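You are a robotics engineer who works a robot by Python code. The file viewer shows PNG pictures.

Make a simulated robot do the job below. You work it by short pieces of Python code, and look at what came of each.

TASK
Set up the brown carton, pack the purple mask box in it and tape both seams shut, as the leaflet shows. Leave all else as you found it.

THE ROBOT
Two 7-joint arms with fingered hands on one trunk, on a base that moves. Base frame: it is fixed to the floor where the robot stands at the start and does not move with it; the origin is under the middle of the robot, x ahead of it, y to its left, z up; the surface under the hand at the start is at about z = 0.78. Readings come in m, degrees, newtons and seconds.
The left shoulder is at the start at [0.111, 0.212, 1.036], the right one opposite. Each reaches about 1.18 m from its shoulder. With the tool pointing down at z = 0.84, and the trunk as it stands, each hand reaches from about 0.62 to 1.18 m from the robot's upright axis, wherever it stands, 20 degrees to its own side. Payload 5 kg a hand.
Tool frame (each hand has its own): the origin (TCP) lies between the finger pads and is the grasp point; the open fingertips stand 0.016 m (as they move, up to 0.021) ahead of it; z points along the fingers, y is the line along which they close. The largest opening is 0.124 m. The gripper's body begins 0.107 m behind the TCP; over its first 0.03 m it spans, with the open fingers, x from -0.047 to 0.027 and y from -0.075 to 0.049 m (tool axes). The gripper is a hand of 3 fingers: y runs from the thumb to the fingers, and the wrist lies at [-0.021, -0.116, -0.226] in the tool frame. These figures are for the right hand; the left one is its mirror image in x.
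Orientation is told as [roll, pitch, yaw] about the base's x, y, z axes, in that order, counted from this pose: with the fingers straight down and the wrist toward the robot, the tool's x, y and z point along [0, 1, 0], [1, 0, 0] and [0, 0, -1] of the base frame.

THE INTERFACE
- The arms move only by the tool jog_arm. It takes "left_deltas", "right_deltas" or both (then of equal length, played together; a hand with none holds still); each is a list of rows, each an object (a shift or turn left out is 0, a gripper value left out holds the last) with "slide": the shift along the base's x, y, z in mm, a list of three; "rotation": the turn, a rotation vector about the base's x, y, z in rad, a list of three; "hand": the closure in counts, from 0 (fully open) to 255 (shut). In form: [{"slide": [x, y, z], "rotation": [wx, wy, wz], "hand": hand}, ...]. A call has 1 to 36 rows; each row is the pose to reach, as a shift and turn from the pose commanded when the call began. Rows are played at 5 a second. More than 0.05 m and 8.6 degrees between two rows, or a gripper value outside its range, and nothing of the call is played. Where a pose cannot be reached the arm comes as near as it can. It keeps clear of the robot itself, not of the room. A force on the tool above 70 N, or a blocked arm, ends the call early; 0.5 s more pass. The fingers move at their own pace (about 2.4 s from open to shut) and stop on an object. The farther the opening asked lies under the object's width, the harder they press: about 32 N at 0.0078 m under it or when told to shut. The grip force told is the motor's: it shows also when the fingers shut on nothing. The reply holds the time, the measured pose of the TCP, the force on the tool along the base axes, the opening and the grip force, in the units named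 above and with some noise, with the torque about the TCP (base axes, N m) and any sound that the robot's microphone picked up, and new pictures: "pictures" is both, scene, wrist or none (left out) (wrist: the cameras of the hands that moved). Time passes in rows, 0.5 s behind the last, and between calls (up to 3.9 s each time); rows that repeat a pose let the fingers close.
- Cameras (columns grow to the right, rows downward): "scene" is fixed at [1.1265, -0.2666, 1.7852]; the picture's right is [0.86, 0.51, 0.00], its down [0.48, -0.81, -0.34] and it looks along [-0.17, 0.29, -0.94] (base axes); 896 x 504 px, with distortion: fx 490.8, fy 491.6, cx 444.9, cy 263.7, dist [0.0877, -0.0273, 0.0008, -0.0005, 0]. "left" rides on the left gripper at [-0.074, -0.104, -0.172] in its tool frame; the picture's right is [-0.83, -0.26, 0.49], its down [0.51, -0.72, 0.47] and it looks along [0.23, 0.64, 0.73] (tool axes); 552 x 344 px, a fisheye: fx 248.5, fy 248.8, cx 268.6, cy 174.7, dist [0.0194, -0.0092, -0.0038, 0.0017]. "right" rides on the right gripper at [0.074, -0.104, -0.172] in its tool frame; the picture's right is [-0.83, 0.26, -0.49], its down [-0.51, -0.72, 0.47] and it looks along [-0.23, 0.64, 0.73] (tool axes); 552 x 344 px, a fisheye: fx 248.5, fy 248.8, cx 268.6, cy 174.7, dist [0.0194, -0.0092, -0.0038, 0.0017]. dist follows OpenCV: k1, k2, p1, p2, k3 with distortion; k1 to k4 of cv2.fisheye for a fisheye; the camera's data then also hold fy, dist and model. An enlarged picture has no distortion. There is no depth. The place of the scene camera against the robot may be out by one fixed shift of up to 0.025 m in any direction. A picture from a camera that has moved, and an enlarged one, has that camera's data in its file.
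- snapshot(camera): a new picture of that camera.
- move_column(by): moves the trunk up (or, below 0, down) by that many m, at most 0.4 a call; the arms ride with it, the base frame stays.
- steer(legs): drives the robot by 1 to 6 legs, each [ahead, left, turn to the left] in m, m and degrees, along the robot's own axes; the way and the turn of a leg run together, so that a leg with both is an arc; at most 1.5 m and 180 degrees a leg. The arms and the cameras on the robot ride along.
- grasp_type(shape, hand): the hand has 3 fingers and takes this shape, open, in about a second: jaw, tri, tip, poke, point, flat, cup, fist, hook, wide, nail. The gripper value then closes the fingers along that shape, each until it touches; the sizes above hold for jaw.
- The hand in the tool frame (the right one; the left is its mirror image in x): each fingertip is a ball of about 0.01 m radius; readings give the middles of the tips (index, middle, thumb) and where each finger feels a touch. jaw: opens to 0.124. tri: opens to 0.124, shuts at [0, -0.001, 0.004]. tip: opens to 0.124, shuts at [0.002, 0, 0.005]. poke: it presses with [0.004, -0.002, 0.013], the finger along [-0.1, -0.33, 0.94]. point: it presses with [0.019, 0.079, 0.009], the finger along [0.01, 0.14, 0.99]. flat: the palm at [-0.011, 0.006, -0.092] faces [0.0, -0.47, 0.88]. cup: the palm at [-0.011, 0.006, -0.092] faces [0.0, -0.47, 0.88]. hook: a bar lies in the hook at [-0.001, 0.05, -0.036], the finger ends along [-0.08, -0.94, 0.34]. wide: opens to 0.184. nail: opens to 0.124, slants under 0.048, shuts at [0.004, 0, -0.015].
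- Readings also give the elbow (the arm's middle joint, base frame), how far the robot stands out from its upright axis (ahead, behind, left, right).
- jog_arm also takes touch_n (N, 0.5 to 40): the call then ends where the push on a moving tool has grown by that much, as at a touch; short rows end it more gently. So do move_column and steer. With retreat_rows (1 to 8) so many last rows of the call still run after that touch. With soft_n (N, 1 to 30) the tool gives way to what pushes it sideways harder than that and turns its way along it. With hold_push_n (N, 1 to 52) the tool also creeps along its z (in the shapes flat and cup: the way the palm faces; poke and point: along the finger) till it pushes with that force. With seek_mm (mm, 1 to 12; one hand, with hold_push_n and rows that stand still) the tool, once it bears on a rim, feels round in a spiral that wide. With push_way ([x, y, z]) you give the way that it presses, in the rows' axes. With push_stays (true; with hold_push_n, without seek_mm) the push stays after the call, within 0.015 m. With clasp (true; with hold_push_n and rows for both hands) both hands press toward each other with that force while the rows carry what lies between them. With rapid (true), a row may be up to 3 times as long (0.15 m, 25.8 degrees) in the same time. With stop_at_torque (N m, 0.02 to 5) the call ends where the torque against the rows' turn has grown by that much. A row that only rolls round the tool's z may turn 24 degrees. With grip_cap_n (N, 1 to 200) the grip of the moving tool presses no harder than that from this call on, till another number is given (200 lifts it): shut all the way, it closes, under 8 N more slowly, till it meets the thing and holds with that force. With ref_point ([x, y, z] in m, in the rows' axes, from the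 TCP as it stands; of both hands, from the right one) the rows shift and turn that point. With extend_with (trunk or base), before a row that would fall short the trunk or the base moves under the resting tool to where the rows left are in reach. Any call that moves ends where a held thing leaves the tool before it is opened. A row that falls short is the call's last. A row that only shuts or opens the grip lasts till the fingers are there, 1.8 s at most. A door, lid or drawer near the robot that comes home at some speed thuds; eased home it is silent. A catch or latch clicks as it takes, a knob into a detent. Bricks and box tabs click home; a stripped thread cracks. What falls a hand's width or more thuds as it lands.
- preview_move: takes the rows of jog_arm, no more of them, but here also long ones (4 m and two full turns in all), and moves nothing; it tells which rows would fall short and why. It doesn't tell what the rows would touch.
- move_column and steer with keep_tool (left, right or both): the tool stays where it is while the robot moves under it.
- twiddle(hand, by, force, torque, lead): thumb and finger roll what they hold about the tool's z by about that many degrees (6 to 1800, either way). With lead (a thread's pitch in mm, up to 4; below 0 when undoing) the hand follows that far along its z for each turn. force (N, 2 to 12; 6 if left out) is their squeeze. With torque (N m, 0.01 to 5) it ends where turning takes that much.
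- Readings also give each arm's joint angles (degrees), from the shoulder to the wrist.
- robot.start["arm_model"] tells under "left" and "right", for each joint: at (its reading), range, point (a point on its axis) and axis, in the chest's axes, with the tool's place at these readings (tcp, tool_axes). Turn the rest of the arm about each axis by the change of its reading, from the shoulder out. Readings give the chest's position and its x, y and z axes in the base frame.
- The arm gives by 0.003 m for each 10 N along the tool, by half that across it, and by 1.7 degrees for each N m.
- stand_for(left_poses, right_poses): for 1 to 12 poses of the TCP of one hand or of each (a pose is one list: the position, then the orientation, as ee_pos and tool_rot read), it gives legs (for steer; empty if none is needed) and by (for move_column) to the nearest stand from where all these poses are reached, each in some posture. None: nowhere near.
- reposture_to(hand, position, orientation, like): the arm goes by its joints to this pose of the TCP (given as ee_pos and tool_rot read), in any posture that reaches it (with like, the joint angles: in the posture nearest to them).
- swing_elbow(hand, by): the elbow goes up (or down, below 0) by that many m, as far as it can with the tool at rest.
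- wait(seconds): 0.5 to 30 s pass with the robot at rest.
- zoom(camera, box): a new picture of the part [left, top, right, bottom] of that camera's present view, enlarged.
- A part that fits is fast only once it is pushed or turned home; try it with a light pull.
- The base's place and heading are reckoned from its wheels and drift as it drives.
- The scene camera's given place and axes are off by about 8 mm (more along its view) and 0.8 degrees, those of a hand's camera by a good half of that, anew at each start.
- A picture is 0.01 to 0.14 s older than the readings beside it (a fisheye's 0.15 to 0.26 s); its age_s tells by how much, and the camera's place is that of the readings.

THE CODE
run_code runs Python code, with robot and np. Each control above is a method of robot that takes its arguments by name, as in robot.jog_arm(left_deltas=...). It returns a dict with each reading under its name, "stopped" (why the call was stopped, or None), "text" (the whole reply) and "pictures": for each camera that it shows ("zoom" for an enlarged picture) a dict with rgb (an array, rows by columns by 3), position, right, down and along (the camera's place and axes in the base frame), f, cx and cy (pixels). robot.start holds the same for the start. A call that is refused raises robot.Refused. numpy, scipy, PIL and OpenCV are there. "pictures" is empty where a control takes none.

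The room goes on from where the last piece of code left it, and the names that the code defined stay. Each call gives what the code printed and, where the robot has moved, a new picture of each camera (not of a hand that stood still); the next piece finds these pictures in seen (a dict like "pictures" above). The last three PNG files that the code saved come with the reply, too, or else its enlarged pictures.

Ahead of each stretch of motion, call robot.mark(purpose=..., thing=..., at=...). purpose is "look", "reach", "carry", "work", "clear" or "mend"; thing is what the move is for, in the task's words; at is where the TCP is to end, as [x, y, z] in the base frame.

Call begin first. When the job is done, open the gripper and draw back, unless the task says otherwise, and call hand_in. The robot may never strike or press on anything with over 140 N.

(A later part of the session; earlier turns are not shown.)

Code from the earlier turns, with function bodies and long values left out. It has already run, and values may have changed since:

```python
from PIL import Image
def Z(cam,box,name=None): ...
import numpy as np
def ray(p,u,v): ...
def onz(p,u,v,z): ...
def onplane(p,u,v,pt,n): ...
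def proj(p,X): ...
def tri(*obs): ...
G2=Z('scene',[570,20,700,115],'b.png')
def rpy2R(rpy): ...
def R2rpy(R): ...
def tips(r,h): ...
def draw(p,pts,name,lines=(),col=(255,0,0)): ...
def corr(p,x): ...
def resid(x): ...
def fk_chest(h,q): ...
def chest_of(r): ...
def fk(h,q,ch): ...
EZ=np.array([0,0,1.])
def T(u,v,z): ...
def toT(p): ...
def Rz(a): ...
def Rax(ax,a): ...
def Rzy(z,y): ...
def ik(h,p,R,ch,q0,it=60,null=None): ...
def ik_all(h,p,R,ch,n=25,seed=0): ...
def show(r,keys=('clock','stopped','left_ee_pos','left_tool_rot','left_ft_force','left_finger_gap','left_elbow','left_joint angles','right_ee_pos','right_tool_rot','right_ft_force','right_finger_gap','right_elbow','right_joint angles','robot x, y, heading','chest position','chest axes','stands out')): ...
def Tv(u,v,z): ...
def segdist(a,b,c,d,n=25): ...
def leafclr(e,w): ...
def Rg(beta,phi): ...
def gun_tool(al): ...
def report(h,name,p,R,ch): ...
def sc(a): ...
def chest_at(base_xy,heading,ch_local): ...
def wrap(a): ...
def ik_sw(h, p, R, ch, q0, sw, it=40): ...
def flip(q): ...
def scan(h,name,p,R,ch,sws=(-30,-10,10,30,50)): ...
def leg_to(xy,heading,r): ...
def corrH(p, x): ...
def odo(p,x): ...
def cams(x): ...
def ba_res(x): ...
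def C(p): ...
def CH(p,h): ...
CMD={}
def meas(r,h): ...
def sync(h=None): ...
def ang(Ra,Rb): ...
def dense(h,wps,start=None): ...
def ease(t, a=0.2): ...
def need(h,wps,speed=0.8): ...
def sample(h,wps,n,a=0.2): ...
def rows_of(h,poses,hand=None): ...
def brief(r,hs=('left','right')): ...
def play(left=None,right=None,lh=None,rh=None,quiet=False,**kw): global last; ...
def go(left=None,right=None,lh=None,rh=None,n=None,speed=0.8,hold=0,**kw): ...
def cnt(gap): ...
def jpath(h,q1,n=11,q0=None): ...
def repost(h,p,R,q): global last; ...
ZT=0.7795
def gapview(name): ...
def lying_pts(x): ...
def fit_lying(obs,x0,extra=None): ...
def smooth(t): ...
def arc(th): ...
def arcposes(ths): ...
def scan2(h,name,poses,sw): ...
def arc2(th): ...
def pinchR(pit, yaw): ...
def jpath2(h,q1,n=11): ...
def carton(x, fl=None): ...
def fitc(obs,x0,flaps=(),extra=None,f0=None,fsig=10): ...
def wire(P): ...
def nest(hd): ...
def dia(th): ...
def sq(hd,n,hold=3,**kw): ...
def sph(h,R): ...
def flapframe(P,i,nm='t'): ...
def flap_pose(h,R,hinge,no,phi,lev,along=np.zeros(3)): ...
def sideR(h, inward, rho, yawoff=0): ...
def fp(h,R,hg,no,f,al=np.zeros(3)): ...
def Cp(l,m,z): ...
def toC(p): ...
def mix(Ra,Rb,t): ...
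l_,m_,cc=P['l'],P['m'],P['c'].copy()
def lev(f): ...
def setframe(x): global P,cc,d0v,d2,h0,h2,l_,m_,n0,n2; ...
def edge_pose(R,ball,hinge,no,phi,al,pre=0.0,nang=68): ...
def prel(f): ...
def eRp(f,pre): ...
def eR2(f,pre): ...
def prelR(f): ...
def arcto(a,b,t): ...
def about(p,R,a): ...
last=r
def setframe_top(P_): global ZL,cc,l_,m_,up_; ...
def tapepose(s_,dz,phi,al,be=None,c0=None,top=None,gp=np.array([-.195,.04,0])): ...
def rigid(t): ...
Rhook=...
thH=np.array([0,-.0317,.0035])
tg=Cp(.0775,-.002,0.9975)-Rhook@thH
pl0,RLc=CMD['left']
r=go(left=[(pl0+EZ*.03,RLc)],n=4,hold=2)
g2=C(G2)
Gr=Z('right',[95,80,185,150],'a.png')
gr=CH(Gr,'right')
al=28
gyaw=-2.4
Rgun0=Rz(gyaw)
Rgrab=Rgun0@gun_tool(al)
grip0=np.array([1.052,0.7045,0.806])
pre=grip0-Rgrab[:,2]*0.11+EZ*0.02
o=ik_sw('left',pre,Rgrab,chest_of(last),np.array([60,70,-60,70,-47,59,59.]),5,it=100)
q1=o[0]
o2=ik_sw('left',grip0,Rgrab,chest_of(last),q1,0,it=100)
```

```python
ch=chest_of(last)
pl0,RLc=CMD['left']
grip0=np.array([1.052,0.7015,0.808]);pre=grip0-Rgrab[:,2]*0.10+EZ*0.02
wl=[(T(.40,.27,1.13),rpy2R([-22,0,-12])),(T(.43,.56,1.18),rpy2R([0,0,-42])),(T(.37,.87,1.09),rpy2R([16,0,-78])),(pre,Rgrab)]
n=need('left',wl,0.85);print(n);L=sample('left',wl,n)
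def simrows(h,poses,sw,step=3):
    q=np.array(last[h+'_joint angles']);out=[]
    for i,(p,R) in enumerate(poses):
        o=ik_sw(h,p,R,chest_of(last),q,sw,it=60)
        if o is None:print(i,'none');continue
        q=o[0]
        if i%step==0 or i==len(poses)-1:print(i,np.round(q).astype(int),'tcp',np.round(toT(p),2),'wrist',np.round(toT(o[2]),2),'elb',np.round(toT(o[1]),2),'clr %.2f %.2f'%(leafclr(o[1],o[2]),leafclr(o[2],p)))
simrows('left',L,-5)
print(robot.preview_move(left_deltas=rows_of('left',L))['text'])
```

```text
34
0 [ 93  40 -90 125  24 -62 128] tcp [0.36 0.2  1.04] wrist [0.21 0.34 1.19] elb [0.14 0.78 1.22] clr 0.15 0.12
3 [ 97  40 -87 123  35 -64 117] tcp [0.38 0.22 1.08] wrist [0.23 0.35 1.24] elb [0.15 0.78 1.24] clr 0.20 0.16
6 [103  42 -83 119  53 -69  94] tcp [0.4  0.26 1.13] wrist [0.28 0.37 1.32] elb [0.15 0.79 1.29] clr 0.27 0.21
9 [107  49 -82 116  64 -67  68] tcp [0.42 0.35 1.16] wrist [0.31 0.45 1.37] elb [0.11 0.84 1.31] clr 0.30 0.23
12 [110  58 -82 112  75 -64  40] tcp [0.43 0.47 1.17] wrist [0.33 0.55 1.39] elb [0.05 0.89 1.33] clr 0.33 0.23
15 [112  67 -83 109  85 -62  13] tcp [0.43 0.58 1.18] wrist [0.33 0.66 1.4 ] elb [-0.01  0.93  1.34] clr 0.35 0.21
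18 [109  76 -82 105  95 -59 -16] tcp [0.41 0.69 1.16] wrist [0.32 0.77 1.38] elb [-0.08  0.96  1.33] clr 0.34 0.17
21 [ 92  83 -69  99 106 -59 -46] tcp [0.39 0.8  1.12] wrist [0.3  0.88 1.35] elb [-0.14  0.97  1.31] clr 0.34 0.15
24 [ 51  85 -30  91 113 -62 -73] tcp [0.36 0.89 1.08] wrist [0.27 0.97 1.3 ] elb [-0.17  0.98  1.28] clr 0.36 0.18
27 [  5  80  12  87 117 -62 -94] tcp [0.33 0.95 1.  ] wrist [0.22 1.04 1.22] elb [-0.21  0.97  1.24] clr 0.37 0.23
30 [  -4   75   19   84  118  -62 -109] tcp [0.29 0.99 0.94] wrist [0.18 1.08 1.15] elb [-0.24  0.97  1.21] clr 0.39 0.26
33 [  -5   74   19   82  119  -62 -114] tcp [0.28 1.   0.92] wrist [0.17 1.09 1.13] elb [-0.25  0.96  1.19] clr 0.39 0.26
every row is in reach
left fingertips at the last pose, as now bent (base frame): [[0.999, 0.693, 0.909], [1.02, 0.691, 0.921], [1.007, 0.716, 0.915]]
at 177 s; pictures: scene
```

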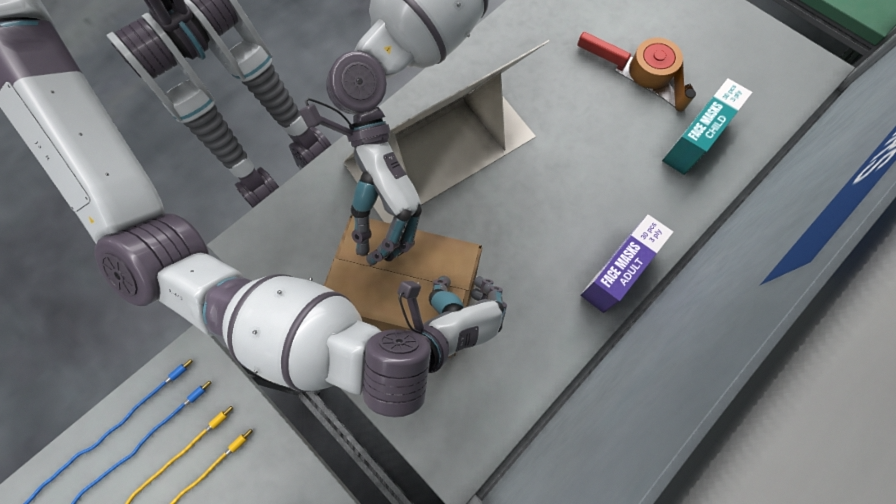

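```python
robot.mark(purpose='reach',thing='tape gun',at=[float(x) for x in grip0])
r=play(L,None,[248]*6+[cnt(0.06)]*(len(L)-6));brief(r,['right']);print(r['chest position'])
Hg=Z('left',[190,130,400,300],'a.png')
```

```text
t 184.3 stopped None
  left T [0.2808 0.9958 0.918 ] rot [28.4, -0.1, -92.6] err mm [0.9 0.7 1.7] 0.5deg F [-0.6  0.2 -0.9] M [-0.07  0.02  0.03] gap 0.0562 grip 0.1 elb [-0.22  0.98  1.3 ] q [ 122   93 -126   82  143  -50 -126]
  * right_touch [None, None, [-0.0084, -0.0335, 0.0144]]
  * left joints allow a turn about the tool's z of [110.0, -100.0]
t 184.3 stopped None
  right T [0.5012 0.2715 0.9965] rot [43.2, 12.2, 26.4] err mm [-0.4  0.   3. ] 0.4deg F [1.  0.9 8.9] M [-0.21  0.27 -0.02] gap 0.0398 grip 0.1 elb [ 0.15 -0.05  1.06] q [ 71  17 -32  67  79 -88   6]
  * right_touch [None, None, [-0.0084, -0.0335, 0.0144]]
  * left joints allow a turn about the tool's z of [110.0, -100.0]
[0.3109, 0.1533, 1.3263]
at 184 s; pictures: scene, left, a.png
```

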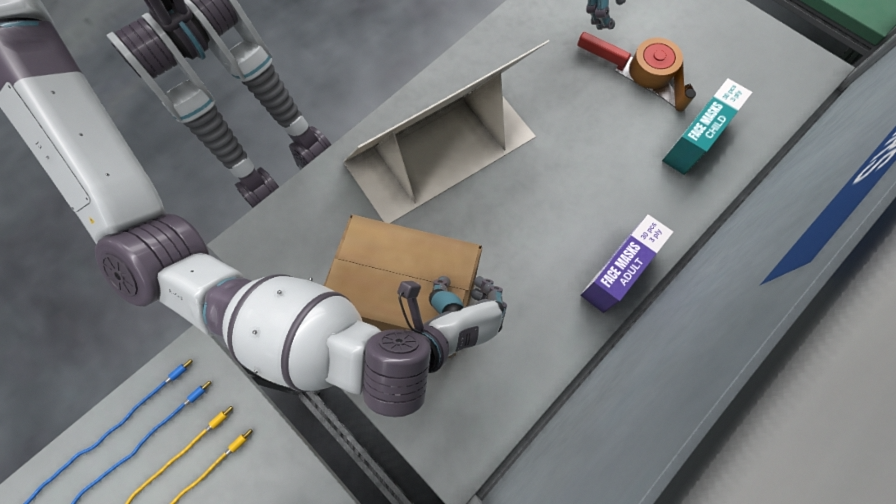

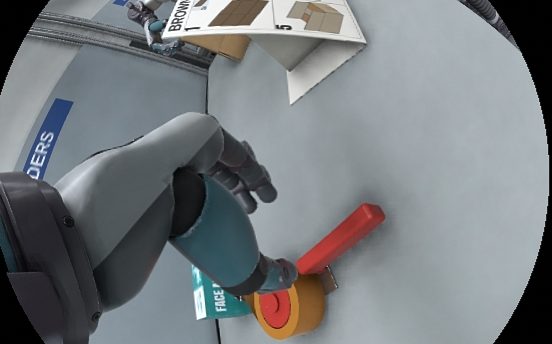

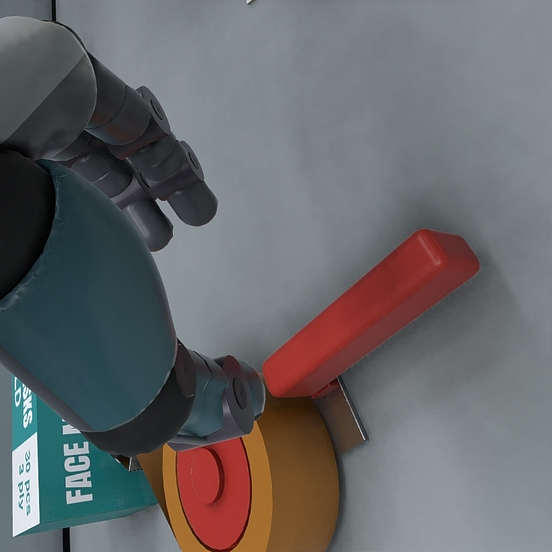

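```python
hg=CH(Hg,'left')
for nm,a,b in(('rear top left',(182,62),(443,264)),('rear top right',(165,75),(421,229)),('rear bottom right',(146,130),(461,236)),('front top left',(428,181),(276,396)),('plate rear left',(426,195),(369,439)),('hub',(577,191),(197,476))):
    print(nm,*tri((g2,*a),(hg,*b)))
print(onz(hg,480,265,.793),onz(hg,443,264,.823),onz(hg,421,229,.823),onz(hg,276,396,.823),onz(hg,263,367,.823))
print([x for x in tips(last,'left')])
```

```text
rear top left [0.9609 0.7185 0.8199] [0.0023 0.0023]
rear top right [0.9579 0.7026 0.8246] [0.002 0.002]
rear bottom right [0.9585 0.7012 0.7918] [0.0022 0.0022]
front top left [1.0861 0.7147 0.8188] [0.0017 0.0017]
plate rear left [1.0828 0.7472 0.7733] [0.0035 0.0035]
hub [1.148  0.728  0.8372] [0.004 0.004]
[0.9614 0.7182 0.793 ] [0.9617 0.7205 0.823 ] [0.9607 0.7023 0.823 ] [1.0838 0.7171 0.823 ] [1.0852 0.6997 0.823 ]
[array([0.9982, 0.665 , 0.9093]), array([1.0193, 0.664 , 0.9207]), array([1.0095, 0.7444, 0.9141])]
at 184 s; pictures: none, as the robot has not moved
```

```python
CMD['left']=(CMD['left'][0]+Tv(0.0007,0.0005,0.001),CMD['left'][1])
Rgrab=Rz(-1.8)@gun_tool(al);grip0=np.array([1.055,0.7072,0.811])
r=go(left=[(grip0-Rgrab[:,2]*0.035,Rgrab),(grip0,Rgrab)],lh=cnt(0.045),n=8)
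Hg2=Z('left',[200,130,400,330])
r=play([(grip0,Rgrab)]*6,None,255);print(r['left_fingertips'])
GRIP_POSE=meas(r,'left');Hg3=Z('left',[200,130,400,330],'a.png');Sg0=Z('scene',[570,20,720,125],'b.png')
robot.mark(purpose='carry',thing='tape gun',at=[float(x) for x in grip0+EZ*.03])
r=go(left=[(grip0+EZ*.03,Rgrab)],n=5,hold=3);print(r['left_fingertips'])
Hg4=Z('left',[200,130,400,330],'c.png')
```

```text
t 186.4 stopped None
  left T [0.3274 1.0107 0.8117] rot [28.4, -0.2, -92.0] err mm [ 0.  -0.4  0.7] 0.5deg F [-0.   0.2 -0.3] M [0.02 0.01 0.01] gap 0.0444 grip 0.0 elb [-0.12  0.96  1.27] q [  87   80 -107   65  163  -48 -144]
  * right_touch [None, None, [-0.0074, -0.0331, 0.0132]]
  * left joints allow a turn about the tool's z of [100.0, -10.0]
t 189.3 stopped None
  left T [0.3277 1.0102 0.8116] rot [28.3, -0.2, -92.1] err mm [ 0.3 -0.8  0.6] 0.5deg F [ 1.1 -0.6 -1.1] M [-0.05 -0.02 -0.02] gap 0.0172 grip 32.0 elb [-0.12  0.96  1.27] q [  87   80 -107   65  163  -48 -144]
  * left_mean force [0.21, -0.33, -0.01]
  * left_touch [[-0.0094, 0.0125, 0.0046], [0.0167, 0.013, 0.0054], [-0.0009, -0.0105, 0.0031]]
  * right_mean force [0.65, -0.4, 8.49]
  * right_touch [None, None, [-0.0085, -0.0326, 0.0129]]
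  * left joints allow a turn about the tool's z of [100.0, -10.0]
[[-0.009, 0.0187, 0.0053], [0.0158, 0.0196, 0.005], [0.0008, -0.0169, 0.0041]]
t 191.2 stopped None
  left T [0.3269 1.0108 0.8417] rot [28.4, -0.1, -92.0] err mm [-0.5 -0.3  0.7] 0.5deg F [ 0.6 -0.6 -3.4] M [-0.16  0.25 -0.03] gap 0.0164 grip 32.3 elb [-0.14  0.97  1.28] q [  89   82 -104   69  157  -48 -138]
  * left_mean force [0.1, 0.22, -3.85]
  * left_touch [[-0.0089, 0.0116, 0.0051], [0.015, 0.0121, 0.0049], [-0.001, -0.0097, 0.0028]]
  * right_mean force [-0.23, -0.24, 8.49]
  * right_touch [None, None, [-0.0069, -0.0324, 0.0134]]
  * left joints allow a turn about the tool's z of [100.0, -10.0]
[[-0.0089, 0.0191, 0.0033], [0.0164, 0.0183, 0.0049], [-0.0009, -0.0167, 0.0035]]
at 191 s; pictures: scene, left, a.png, b.png, c.png
```

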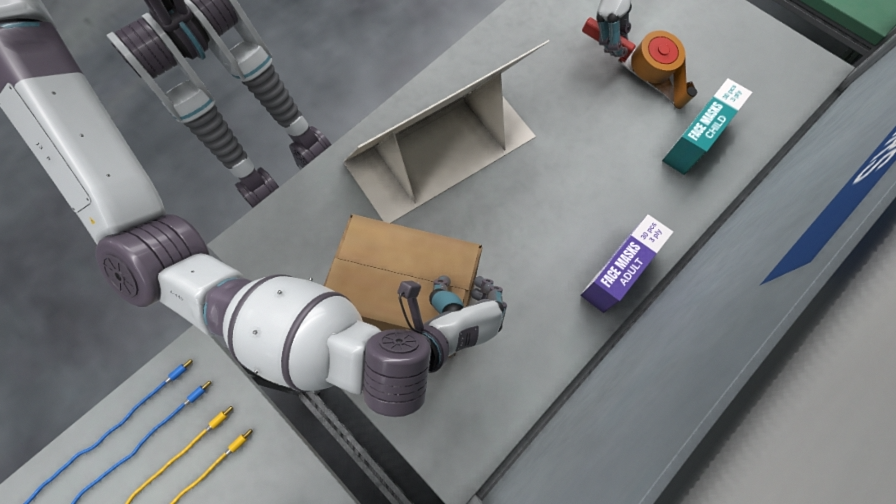

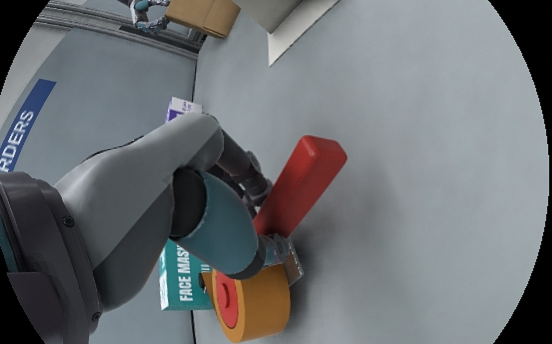

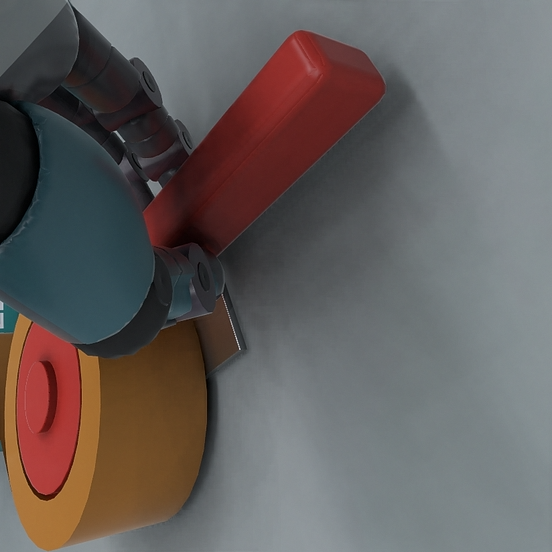

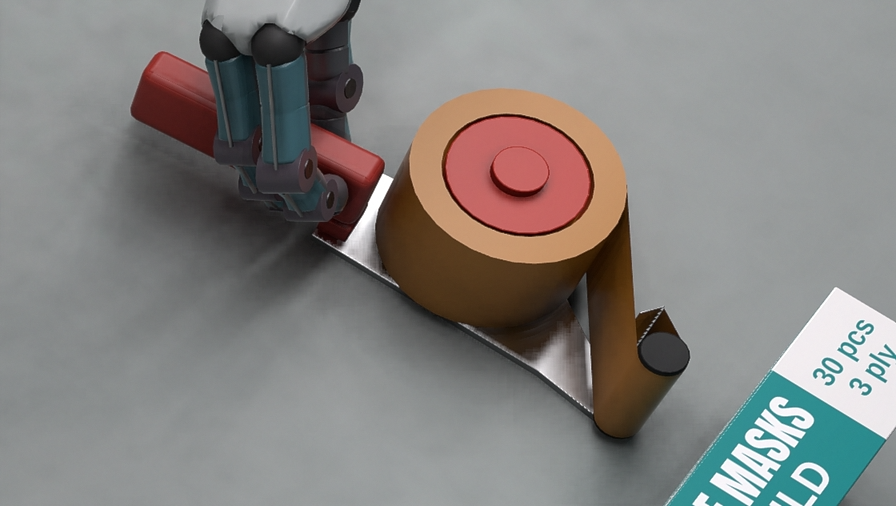

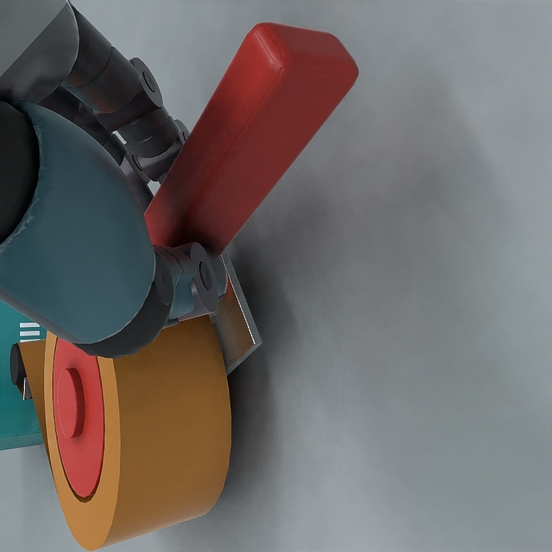

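```python
s1=robot.snapshot(camera='scene'); s2=robot.snapshot(camera='left')
Image.fromarray(s1['pictures']['scene']['rgb']).save('sc.png')
Image.fromarray(s2['pictures']['left']['rgb']).resize((1104,688),Image.LANCZOS).save('lf.png')
print(s2['text'][:3000])
import inspect
```

```text
taken
at 191 s; pictures: sc.png, lf.png
```

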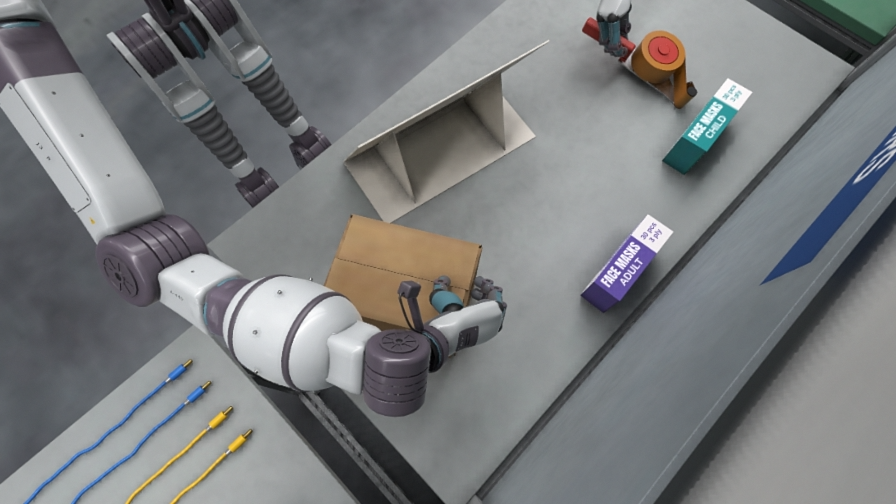

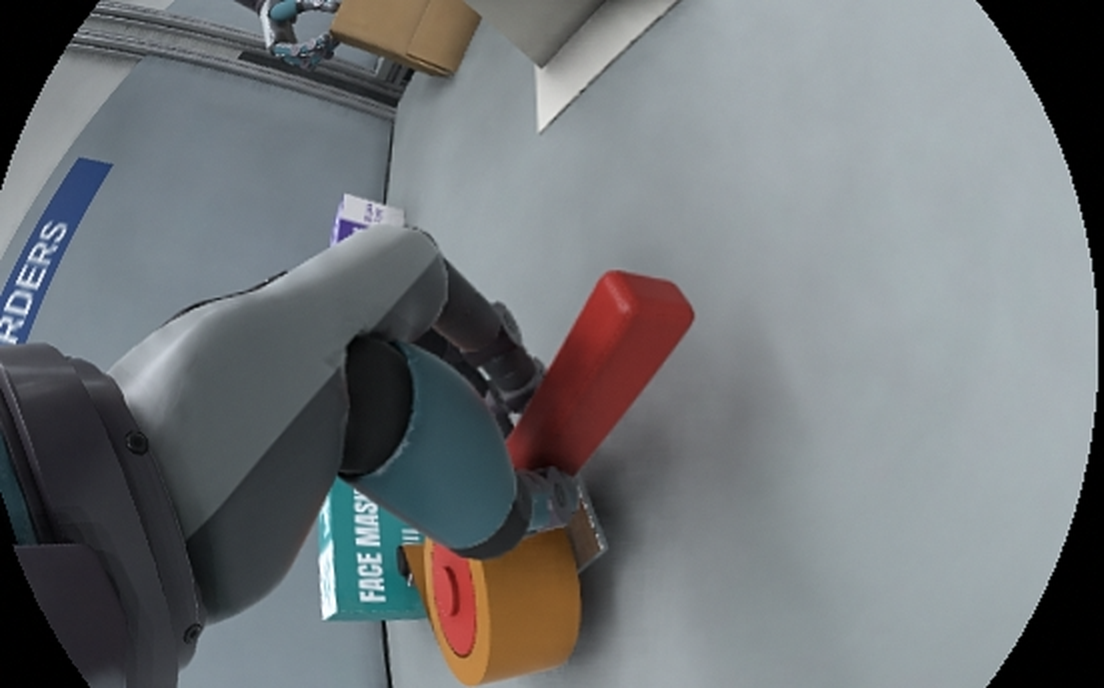

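```python
print(last['text'])
zs=Z('scene',[570,0,730,120],'z1.png')
zl=Z('left',[170,110,390,344],'z2.png')
print(zs['rgb'].shape, zl['rgb'].shape)
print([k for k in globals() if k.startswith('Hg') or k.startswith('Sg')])
print(Hg3.keys() if isinstance(Hg3,dict) else type(Hg3))
print(Hg3['rgb'].shape, Hg4['rgb'].shape)
im=Image.new('RGB',(1104*1,688*2))
im.paste(Image.fromarray(Hg3['rgb']).resize((1104,688),Image.LANCZOS),(0,0));im.paste(Image.fromarray(Hg4['rgb']).resize((1104,688),Image.LANCZOS),(0,688));im.save('cmp.png')
```

```text
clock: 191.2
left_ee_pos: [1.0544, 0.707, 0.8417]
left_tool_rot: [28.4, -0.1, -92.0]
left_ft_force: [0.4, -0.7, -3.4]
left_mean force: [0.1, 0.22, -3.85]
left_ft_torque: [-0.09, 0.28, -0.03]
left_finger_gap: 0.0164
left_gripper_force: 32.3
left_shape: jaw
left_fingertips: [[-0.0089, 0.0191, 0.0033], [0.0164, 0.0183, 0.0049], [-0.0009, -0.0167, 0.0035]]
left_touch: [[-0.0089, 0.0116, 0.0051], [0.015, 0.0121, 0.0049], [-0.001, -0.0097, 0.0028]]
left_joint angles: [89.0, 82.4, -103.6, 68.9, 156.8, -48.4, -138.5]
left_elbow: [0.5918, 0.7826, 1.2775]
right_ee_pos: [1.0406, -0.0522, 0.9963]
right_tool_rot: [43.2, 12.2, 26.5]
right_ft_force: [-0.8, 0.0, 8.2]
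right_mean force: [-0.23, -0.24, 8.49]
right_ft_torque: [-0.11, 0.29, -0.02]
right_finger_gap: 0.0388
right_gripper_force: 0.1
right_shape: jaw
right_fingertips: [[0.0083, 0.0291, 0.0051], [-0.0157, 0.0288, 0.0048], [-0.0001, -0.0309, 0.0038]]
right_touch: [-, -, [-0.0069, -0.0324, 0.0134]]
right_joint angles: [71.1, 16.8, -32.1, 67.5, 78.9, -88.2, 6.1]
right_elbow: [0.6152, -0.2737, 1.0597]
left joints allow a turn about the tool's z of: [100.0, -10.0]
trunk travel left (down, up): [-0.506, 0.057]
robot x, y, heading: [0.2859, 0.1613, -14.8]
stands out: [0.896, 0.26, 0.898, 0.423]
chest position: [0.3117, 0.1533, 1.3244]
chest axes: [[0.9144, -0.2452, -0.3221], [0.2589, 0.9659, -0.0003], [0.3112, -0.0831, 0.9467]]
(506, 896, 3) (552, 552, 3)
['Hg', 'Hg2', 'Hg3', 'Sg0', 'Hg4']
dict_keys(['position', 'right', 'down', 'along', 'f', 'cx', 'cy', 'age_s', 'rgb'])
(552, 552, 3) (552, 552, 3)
at 191 s; pictures: z1.png, z2.png, cmp.png
```

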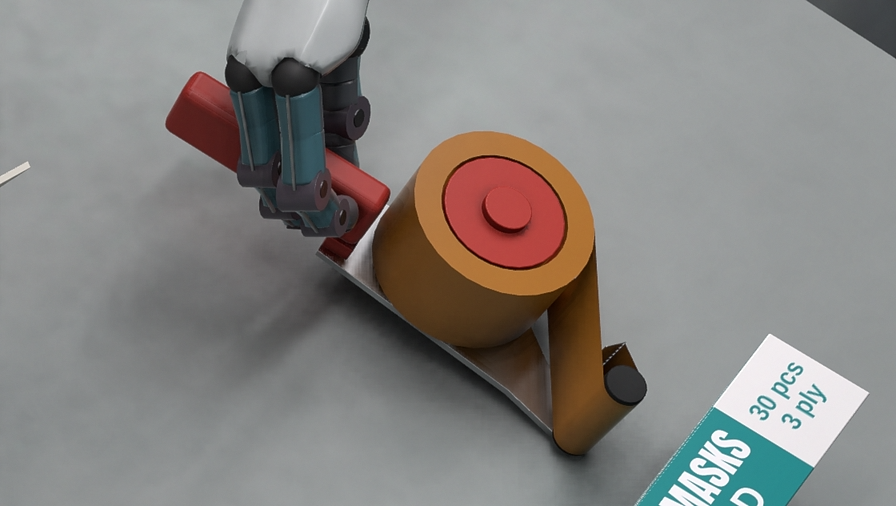

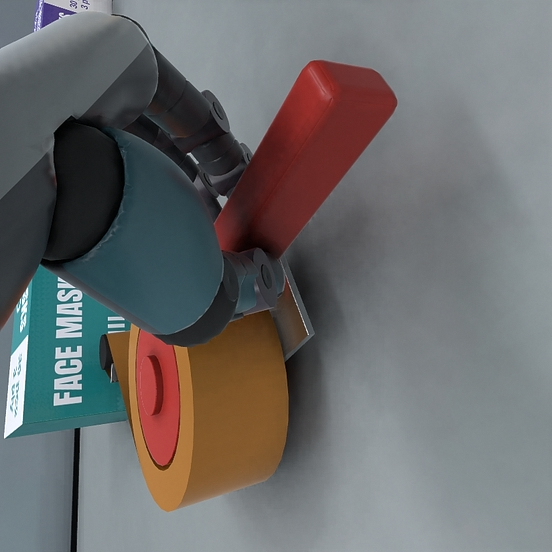

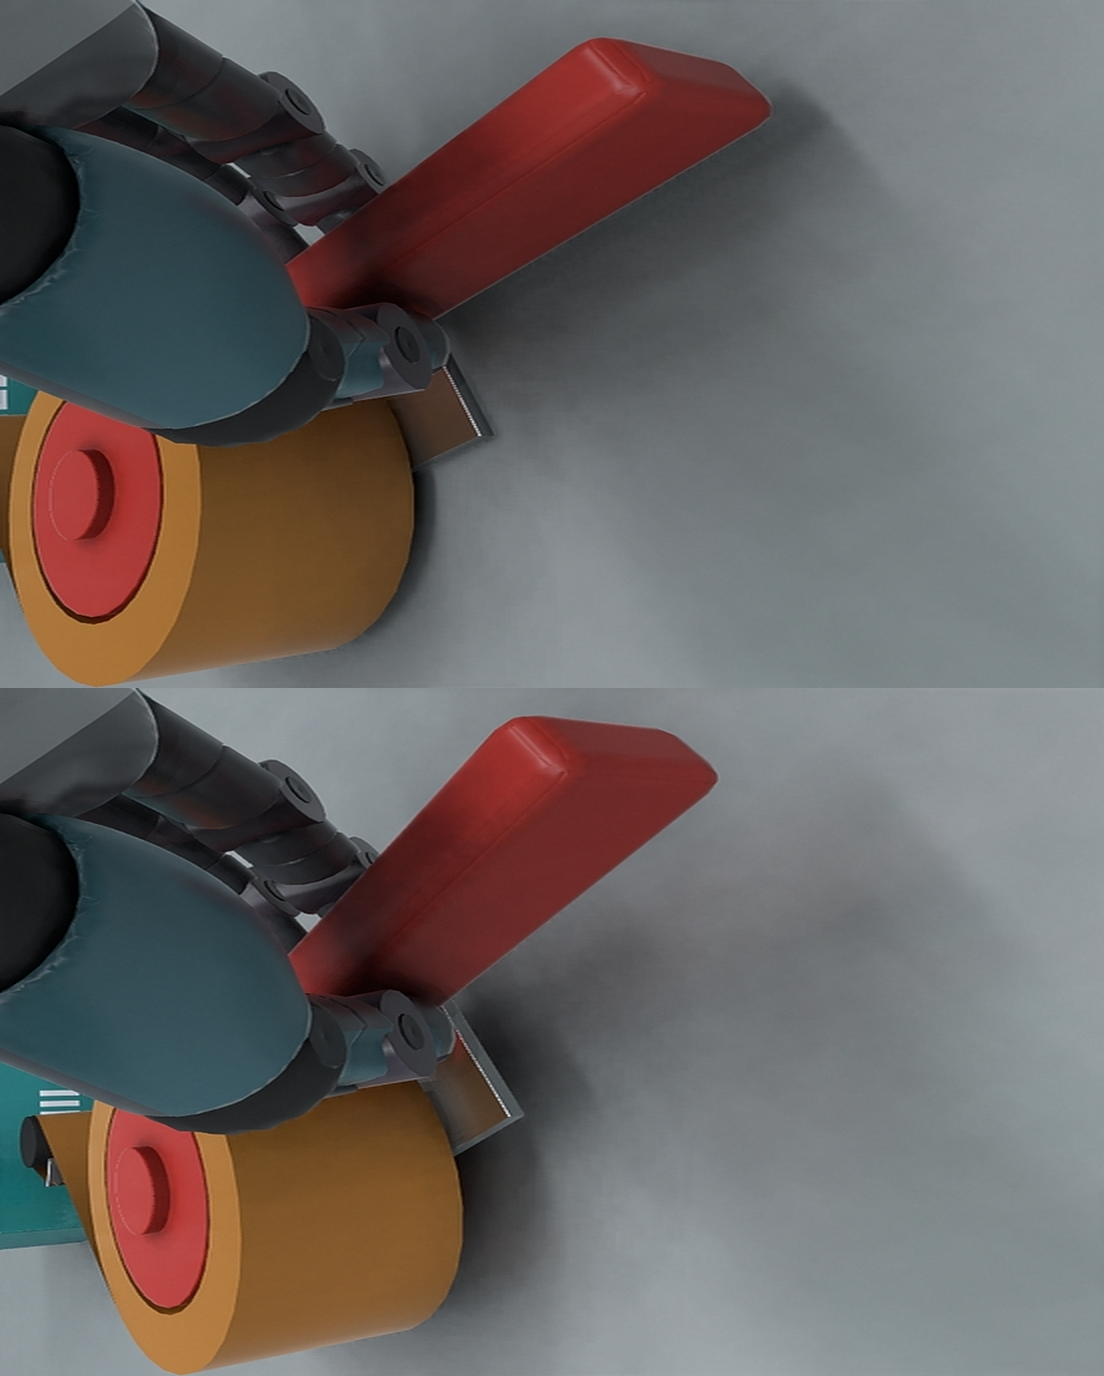

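```python
from PIL import ImageDraw
def grid(p,name,box=None,k=2,step=20):
    im=Image.fromarray(p['rgb'])
    box=box or (0,0,im.width,im.height)
    im=im.crop(box).resize(((box[2]-box[0])*k,(box[3]-box[1])*k),Image.LANCZOS);d=ImageDraw.Draw(im)
    for x in range((box[0]//step+1)*step,box[2],step):
        d.line([((x+.5-box[0])*k,0),((x+.5-box[0])*k,6)],fill=(255,255,0));d.text(((x-box[0])*k-8,8),str(x),fill=(255,255,0))
    for y in range((box[1]//step+1)*step,box[3],step):
        d.line([(0,(y+.5-box[1])*k),(6,(y+.5-box[1])*k)],fill=(255,255,0));d.text((8,(y-box[1])*k-4),str(y),fill=(255,255,0))
    if name: im.save(name)
    return im
Image.fromarray(Sg0['rgb']).save('a.png')
zl2=Z('left',[195,225,305,335]);Image.fromarray(zl2['rgb']).save('b.png')
Image.fromarray(Hg2['rgb']).save('c.png')
print(Sg0.keys(),Hg['position'],Hg2['position'],Hg3['position'],Hg4['position'])
```

```text
dict_keys(['position', 'right', 'down', 'along', 'f', 'cx', 'cy', 'age_s', 'rgb']) [0.8647 0.8146 1.0341] [0.9145 0.8164 0.9282] [0.9148 0.8161 0.928 ] [0.9125 0.8161 0.9574]
at 191 s; pictures: a.png, b.png, c.png
```

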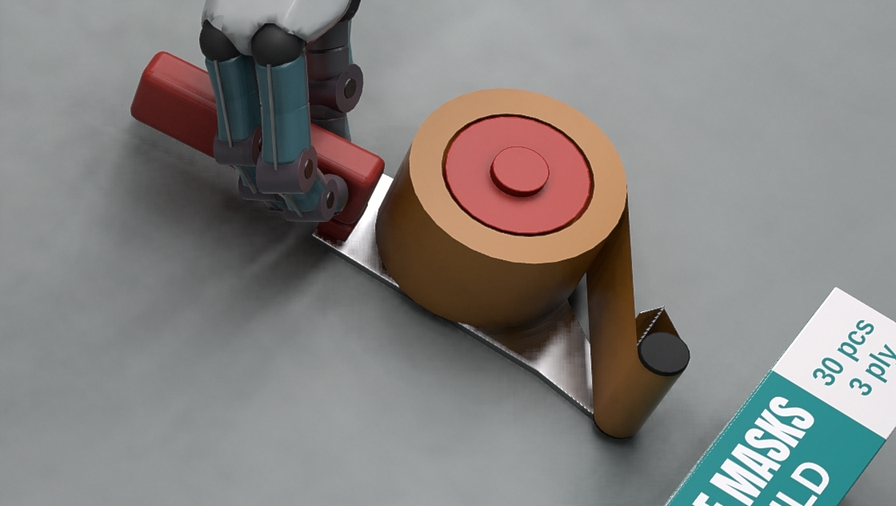

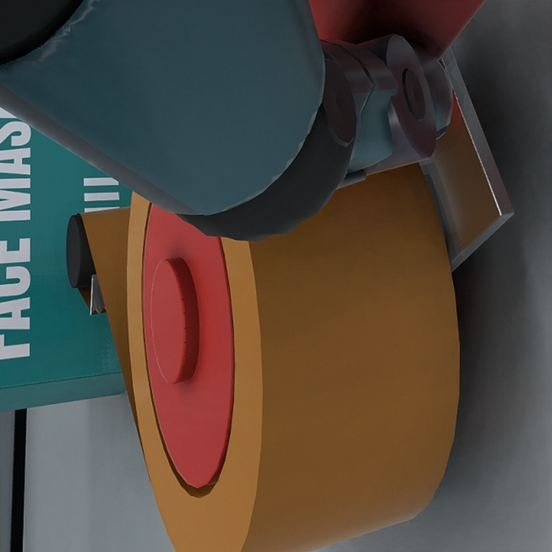

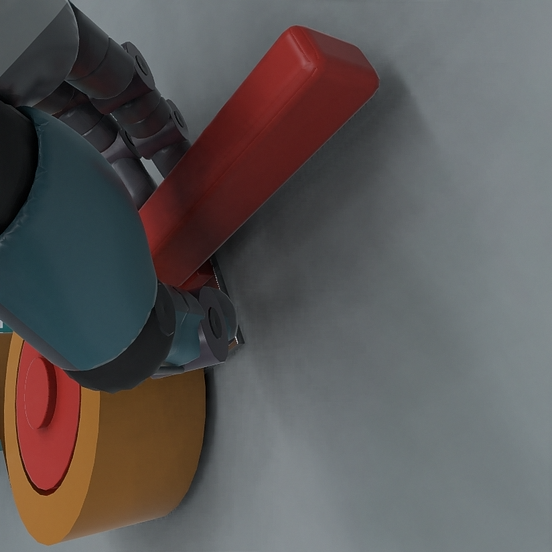

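```python
np.set_printoptions(precision=4,suppress=True)
S0,S1,H0,H1=C(Sg0),C(zs),CH(Hg3,'left'),CH(zl2,'left')
k0=tri((S0,521,169),(H0,37,397));k1=tri((S1,508,208),(H1,168,321));r1=tri((S1,627,385),(H1,74,251))
print('knob before',k0,'after',k1,'roller after',r1)
for z in (0.832,0.835,0.838): print(z,onz(S0,664,354,z))
print('plate',onz(S0,313,235,0.783),onz(S0,384,173,0.783),onz(H0,247,349,0.7795))
p1=tri((S1,388,206),(H1,507,213));print(p1)
print('roller bottom',onz(S0,617,417,0.783))
print('blade',onz(S0,664,307,0.833))
print(CMD['left'][0],R2rpy(CMD['left'][1]), GRIP_POSE[0],R2rpy(GRIP_POSE[1]))
```

```text
knob before (array([1.1474, 0.7307, 0.8357]), array([0.0024, 0.0024])) after (array([1.1485, 0.734 , 0.8499]), array([0.0021, 0.0021])) roller after (array([1.2516, 0.6714, 0.8335]), array([0.0022, 0.0022]))
0.832 [1.2483 0.6632 0.832 ]
0.835 [1.2479 0.6603 0.835 ]
0.838 [1.2476 0.6574 0.838 ]
plate [1.07  0.688 0.783] [1.0861 0.7435 0.783 ] [1.0772 0.7479 0.7795]
(array([1.0835, 0.7463, 0.7985]), array([0.0047, 0.0047]))
roller bottom [1.2477 0.6627 0.783 ]
blade [1.2382 0.6881 0.833 ]
[1.055  0.7072 0.841 ] [ 28.    0.  -91.8] [1.0551 0.7063 0.8116] [ 28.3  -0.2 -92.1]
at 191 s; pictures: none, as the robot has not moved
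```

```python
AL=36.7;GP=np.array([-.194,.038,.003])
def gpose(G,ro,al=None,gp=None):
    al=AL if al is None else al;gp=GP if gp is None else gp
    return ro+G@gp,G@gun_tool(al)
def gun_from(p,R,al=None,gp=None):
    al=AL if al is None else al;gp=GP if gp is None else gp
    G=R@gun_tool(al).T;return G,p-G@gp
an=np.linspace(0,2*np.pi,24,endpoint=False)
def gunpts():
    P=[]
    for z in(-.029,.025):
        P+=[[.012*np.cos(a),.012*np.sin(a),z] for a in an]
    for z in(-.025,.025):
        P+=[[-.104+.054*np.cos(a),.06+.054*np.sin(a),z] for a in an]
    P+=[[-.178,.02,-.029],[-.172,.082,-.029],[-.011,.026,.024],[-.011,.026,-.029]]
    for y in(.027,.049):
        for z in(-.016,.015):P+=[[-.293,y,z],[-.165,y,z]]
    return np.array(P)
GPTS=gunpts()
G,ro=gun_from(*meas(last,'left'));print(ro,toT(ro),(ro+GPTS@G.T)[:,2].min())
def Gyp(psi,th,roll=0): return Rz(psi)@Rax([0,1,0],th)@Rax([0,0,1],roll)
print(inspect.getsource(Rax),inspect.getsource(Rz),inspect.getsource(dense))
print(np.round(Gyp(-2,8.7),3),np.round(G,3))
print(np.round(Rg(30.4,278),3),np.round(Gyp(106.1,90,8),3),np.round(Gyp(106.1,90,-8),3))
print([ (j['range']) for j in robot.start['arm_model']['left']['joints']] if 'joints' in robot.start['arm_model']['left'] else robot.start['arm_model']['left'])
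print(toT(np.array([1.055,.707,.84])),T(0,0,0.78))
```

```text
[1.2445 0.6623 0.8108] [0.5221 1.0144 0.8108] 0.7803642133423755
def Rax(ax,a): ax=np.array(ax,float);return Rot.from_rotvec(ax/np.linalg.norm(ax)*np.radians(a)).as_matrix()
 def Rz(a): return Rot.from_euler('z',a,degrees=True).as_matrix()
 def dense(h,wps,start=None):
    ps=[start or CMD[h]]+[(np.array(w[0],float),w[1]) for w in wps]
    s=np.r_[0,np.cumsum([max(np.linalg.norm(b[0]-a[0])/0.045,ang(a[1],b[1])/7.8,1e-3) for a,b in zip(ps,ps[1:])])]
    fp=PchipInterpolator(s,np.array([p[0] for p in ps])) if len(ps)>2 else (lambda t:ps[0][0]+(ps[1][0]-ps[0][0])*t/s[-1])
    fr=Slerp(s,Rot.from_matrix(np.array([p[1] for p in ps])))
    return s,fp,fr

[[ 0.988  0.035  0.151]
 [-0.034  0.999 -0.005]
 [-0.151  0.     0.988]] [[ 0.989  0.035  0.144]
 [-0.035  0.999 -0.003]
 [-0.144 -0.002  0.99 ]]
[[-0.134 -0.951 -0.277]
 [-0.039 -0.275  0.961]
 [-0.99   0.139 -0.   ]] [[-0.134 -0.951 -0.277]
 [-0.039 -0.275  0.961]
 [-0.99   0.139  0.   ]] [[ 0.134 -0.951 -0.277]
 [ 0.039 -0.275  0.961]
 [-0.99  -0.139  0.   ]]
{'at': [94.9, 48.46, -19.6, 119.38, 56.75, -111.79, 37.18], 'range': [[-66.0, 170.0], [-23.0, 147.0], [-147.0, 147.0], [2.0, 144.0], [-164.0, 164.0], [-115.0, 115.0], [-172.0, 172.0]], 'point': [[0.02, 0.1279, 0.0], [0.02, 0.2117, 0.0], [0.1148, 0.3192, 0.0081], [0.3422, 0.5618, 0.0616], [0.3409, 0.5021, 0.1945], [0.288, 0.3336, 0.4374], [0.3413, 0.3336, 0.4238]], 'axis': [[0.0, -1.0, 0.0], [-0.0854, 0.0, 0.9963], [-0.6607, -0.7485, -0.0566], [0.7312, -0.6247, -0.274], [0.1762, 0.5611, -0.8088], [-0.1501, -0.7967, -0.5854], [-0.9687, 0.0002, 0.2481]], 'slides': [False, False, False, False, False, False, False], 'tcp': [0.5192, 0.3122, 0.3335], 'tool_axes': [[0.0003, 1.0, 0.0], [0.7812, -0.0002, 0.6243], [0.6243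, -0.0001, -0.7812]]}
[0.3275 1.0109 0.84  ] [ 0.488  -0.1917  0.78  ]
at 191 s; pictures: none, as the robot has not moved
```

```python
def nosepose(psi,th,u,v,dz=0.0,roll=0):
    G=Gyp(psi,th,roll);z=ZT+dz-(GPTS@G.T)[:,2].min()
    return gpose(G,T(u,v,z))
def raise_path(n):
    out=[]
    for t in np.arange(1,n+1)/n:
        s=t*t*(2-t) if t<1 else 1   # gentle start
        th=8.4+(68-8.4)*s;psi=-2+57*s
        out.append(nosepose(psi,th,0.522-0.05*s,1.014-0.05*s,dz=0.0009))
    return out
RP=raise_path(13)
print([round(ang(a[1],b[1]),1) for a,b in zip([CMD['left']]+RP,RP)],[round(np.linalg.norm(a[0]-b[0]),3) for a,b in zip([CMD['left']]+RP,RP)])
save=CMD['left'];CMD['left']=RP[-1]
W=[gpose(Gyp(85,84,4),T(0.46,0.78,0.93)),gpose(Gyp(106,90,8),T(0.40,0.45,1.035)),gpose(Gyp(106.1,90,8),Cp(-0.145,0.06,1.04)),gpose(Gyp(106.1,90,8),Cp(-0.155,0.0,1.0))]
print(need('left',W));P2=sample('left',W,30);CMD['left']=save
for sw in(30,50,70):
    print('sw',sw);simrows('left',RP+P2+[gpose(Gyp(106.1,90,8),Cp(-0.135,0.0,.94))],sw,step=4)
def swivel(h,r=None):
    r=r or last;q=np.array(r[h+'_joint angles']);pp,RR,pts,_=fk(h,q,chest_of(r));S_=pts[1];d=pts[5]-S_;d/=np.linalg.norm(d)
    side=np.cross(EZ,d);side/=np.linalg.norm(side);up=np.cross(d,side)
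    if h=='right':side=-side
    e=pts[3]-S_;return np.degrees(np.arctan2(e@up,e@side))
print(swivel('left'),swivel('right'))
```

```text
[np.float64(0.6), np.float64(2.7), np.float64(4.2), np.float64(5.4), np.float64(6.5), np.float64(7.3), np.float64(7.9), np.float64(8.3), np.float64(8.4), np.float64(8.4), np.float64(8.1), np.float64(7.5), np.float64(6.8)] [np.float64(0.005), np.float64(0.01), np.float64(0.015), np.float64(0.019), np.float64(0.022), np.float64(0.023), np.float64(0.023), np.float64(0.022), np.float64(0.02), np.float64(0.017), np.float64(0.014), np.float64(0.012), np.float64(0.009)]
33
sw 30
0 [ 102   82 -118   70  159  -47 -138] tcp [0.33 1.01 0.84] wrist [0.22 1.1  1.05] elb [-0.14  0.97  1.29] clr 0.38 0.30
4 [ 135   80 -149   78  150  -43 -107] tcp [0.33 0.96 0.89] wrist [0.25 1.05 1.11] elb [-0.12  0.97  1.34] clr 0.33 0.25
8 [ 133   72 -145   73  151  -51  -70] tcp [0.37 0.91 0.95] wrist [0.33 1.03 1.17] elb [-0.07  0.95  1.36] clr 0.33 0.22
12 [ 120   69 -132   59  164  -60  -51] tcp [0.41 0.91 0.98] wrist [0.35 1.08 1.17] elb [-0.03  0.94  1.33] clr 0.36 0.23
16 [ 133   71 -144   68  166  -53  -42] tcp [0.42 0.88 1.02] wrist [0.34 1.05 1.2 ] elb [-0.05  0.94  1.37] clr 0.36 0.20
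20 [ 163   69 -168   91  168  -30  -15] tcp [0.44 0.77 1.12] wrist [0.31 0.94 1.26] elb [-0.1   0.95  1.44] clr 0.31 0.17
24 [ 173   64 -171  110  130  -11   42] tcp [0.44 0.64 1.18] wrist [0.28 0.79 1.32] elb [-0.1   0.93  1.5 ] clr 0.29 0.21
28 [ 170   57 -158  127   46  -24  146] tcp [0.4  0.49 1.23] wrist [0.23 0.62 1.36] elb [-0.07  0.89  1.54] clr 0.32 0.24
32 [ 159   49 -139  139   39  -46  169] tcp [0.33 0.36 1.24] wrist [0.15 0.47 1.37] elb [0.   0.85 1.56] clr 0.33 0.23
36 [ 147   34 -117  146   44  -69 -178] tcp [0.24 0.22 1.24] wrist [0.06 0.34 1.37] elb [0.11 0.74 1.56] clr 0.36 0.22
40 [ 139   22 -114  139   42  -74 -174] tcp [0.26 0.14 1.21] wrist [0.08 0.26 1.34] elb [0.17 0.65 1.54] clr 0.32 0.24
43 [ 133   20 -120  136   32  -73 -171] tcp [0.28 0.14 1.14] wrist [0.1  0.26 1.27] elb [0.19 0.63 1.49] clr 0.25 0.19
sw 50
0 [ 134   73 -166   70 -173  -46 -155] tcp [0.33 1.01 0.84] wrist [0.22 1.1  1.05] elb [-0.08  0.96  1.35] clr 0.37 0.30
4 [ 148   68 -177   78  180  -40 -126] tcp [0.33 0.96 0.89] wrist [0.25 1.05 1.11] elb [-0.07  0.94  1.4 ] clr 0.33 0.25
8 [ 144   62 -171   73  177  -48  -85] tcp [0.37 0.91 0.95] wrist [0.33 1.03 1.17] elb [-0.02  0.92  1.42] clr 0.33 0.22
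12 [ 133   61 -161   59 -173  -60  -63] tcp [0.41 0.91 0.98] wrist [0.35 1.08 1.17] elb [0.   0.91 1.38] clr 0.36 0.23
16 [ 144   61 -170   68 -169  -53  -56] tcp [0.42 0.88 1.02] wrist [0.34 1.05 1.2 ] elb [-0.01  0.91  1.43] clr 0.36 0.20
20 [ 165   56  176   91 -154  -32  -43] tcp [0.44 0.77 1.12] wrist [0.31 0.94 1.26] elb [-0.05  0.9   1.52] clr 0.31 0.17
24 [ 174   48  176  110 -125  -12  -53] tcp [0.44 0.64 1.18] wrist [0.28 0.79 1.32] elb [-0.06  0.86  1.59] clr 0.29 0.21
28 [ 176   40 -173  127    4  -15 -162] tcp [0.4  0.49 1.23] wrist [0.23 0.62 1.36] elb [-0.06  0.81  1.64] clr 0.32 0.24
32 [ 172   34 -156  139   25  -36 -166] tcp [0.33 0.36 1.24] wrist [0.15 0.47 1.37] elb [-0.02  0.75  1.67] clr 0.33 0.23
36 [ 164   23 -133  146   40  -55 -162] tcp [0.24 0.22 1.24] wrist [0.06 0.34 1.37] elb [0.04 0.66 1.67] clr 0.36 0.22
40 [ 156   13 -127  139   42  -61 -159] tcp [0.26 0.14 1.21] wrist [0.08 0.26 1.34] elb [0.11 0.58 1.65] clr 0.32 0.24
43 [ 148   10 -133  136   32  -63 -154] tcp [0.28 0.14 1.14] wrist [0.1  0.26 1.27] elb [0.15 0.55 1.6 ] clr 0.25 0.19
sw 70
0 [ 136   62  175   70 -147  -50 -170] tcp [0.33 1.01 0.84] wrist [0.22 1.1  1.05] elb [-0.02  0.92  1.39] clr 0.37 0.30
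4 [ 146   56  168   78 -151  -43 -145] tcp [0.33 0.96 0.89] wrist [0.25 1.05 1.11] elb [0.   0.9  1.45] clr 0.33 0.25
8 [ 145   50  172   73 -157  -50 -101] tcp [0.37 0.91 0.95] wrist [0.33 1.03 1.17] elb [0.04 0.87 1.47] clr 0.33 0.22
12 [ 135   52  179   59 -150  -63  -74] tcp [0.41 0.91 0.98] wrist [0.35 1.08 1.17] elb [0.05 0.88 1.42] clr 0.36 0.23
16 [ 144   50  173   68 -145  -57  -69] tcp [0.42 0.88 1.02] wrist [0.34 1.05 1.2 ] elb [0.04 0.87 1.46] clr 0.35 0.20
20 [ 161   42  164   91 -125  -42  -62] tcp [0.44 0.77 1.12] wrist [0.31 0.94 1.26] elb [0.01 0.83 1.57] clr 0.31 0.17
24 [171  32 166 110 -97 -28 -71] tcp [0.44 0.64 1.18] wrist [0.28 0.79 1.32] elb [-0.01  0.76  1.65] clr 0.29 0.21
28 [ 177   23  176  127  -43  -22 -105] tcp [0.4  0.49 1.23] wrist [0.23 0.62 1.36] elb [-0.04  0.69  1.71] clr 0.32 0.24
32 [ 178   17 -168  139    1  -31 -132] tcp [0.33 0.36 1.24] wrist [0.15 0.47 1.37] elb [-0.04  0.63  1.74] clr 0.33 0.23
36 [ 177    9 -145  146   30  -44 -141] tcp [0.24 0.22 1.24] wrist [0.06 0.34 1.37] elb [-0.03  0.55  1.75] clr 0.36 0.22
40 [ 169    1 -138  139   36  -49 -140] tcp [0.26 0.14 1.21] wrist [0.08 0.26 1.34] elb [0.03 0.48 1.72] clr 0.32 0.24
43 [ 160   -4 -142  136   27  -54 -134] tcp [0.28 0.14 1.14] wrist [0.1  0.26 1.27] elb [0.08 0.45 1.67] clr 0.25 0.19
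27.4717948531119 -54.50269497555783
at 191 s; pictures: none, as the robot has not moved
```

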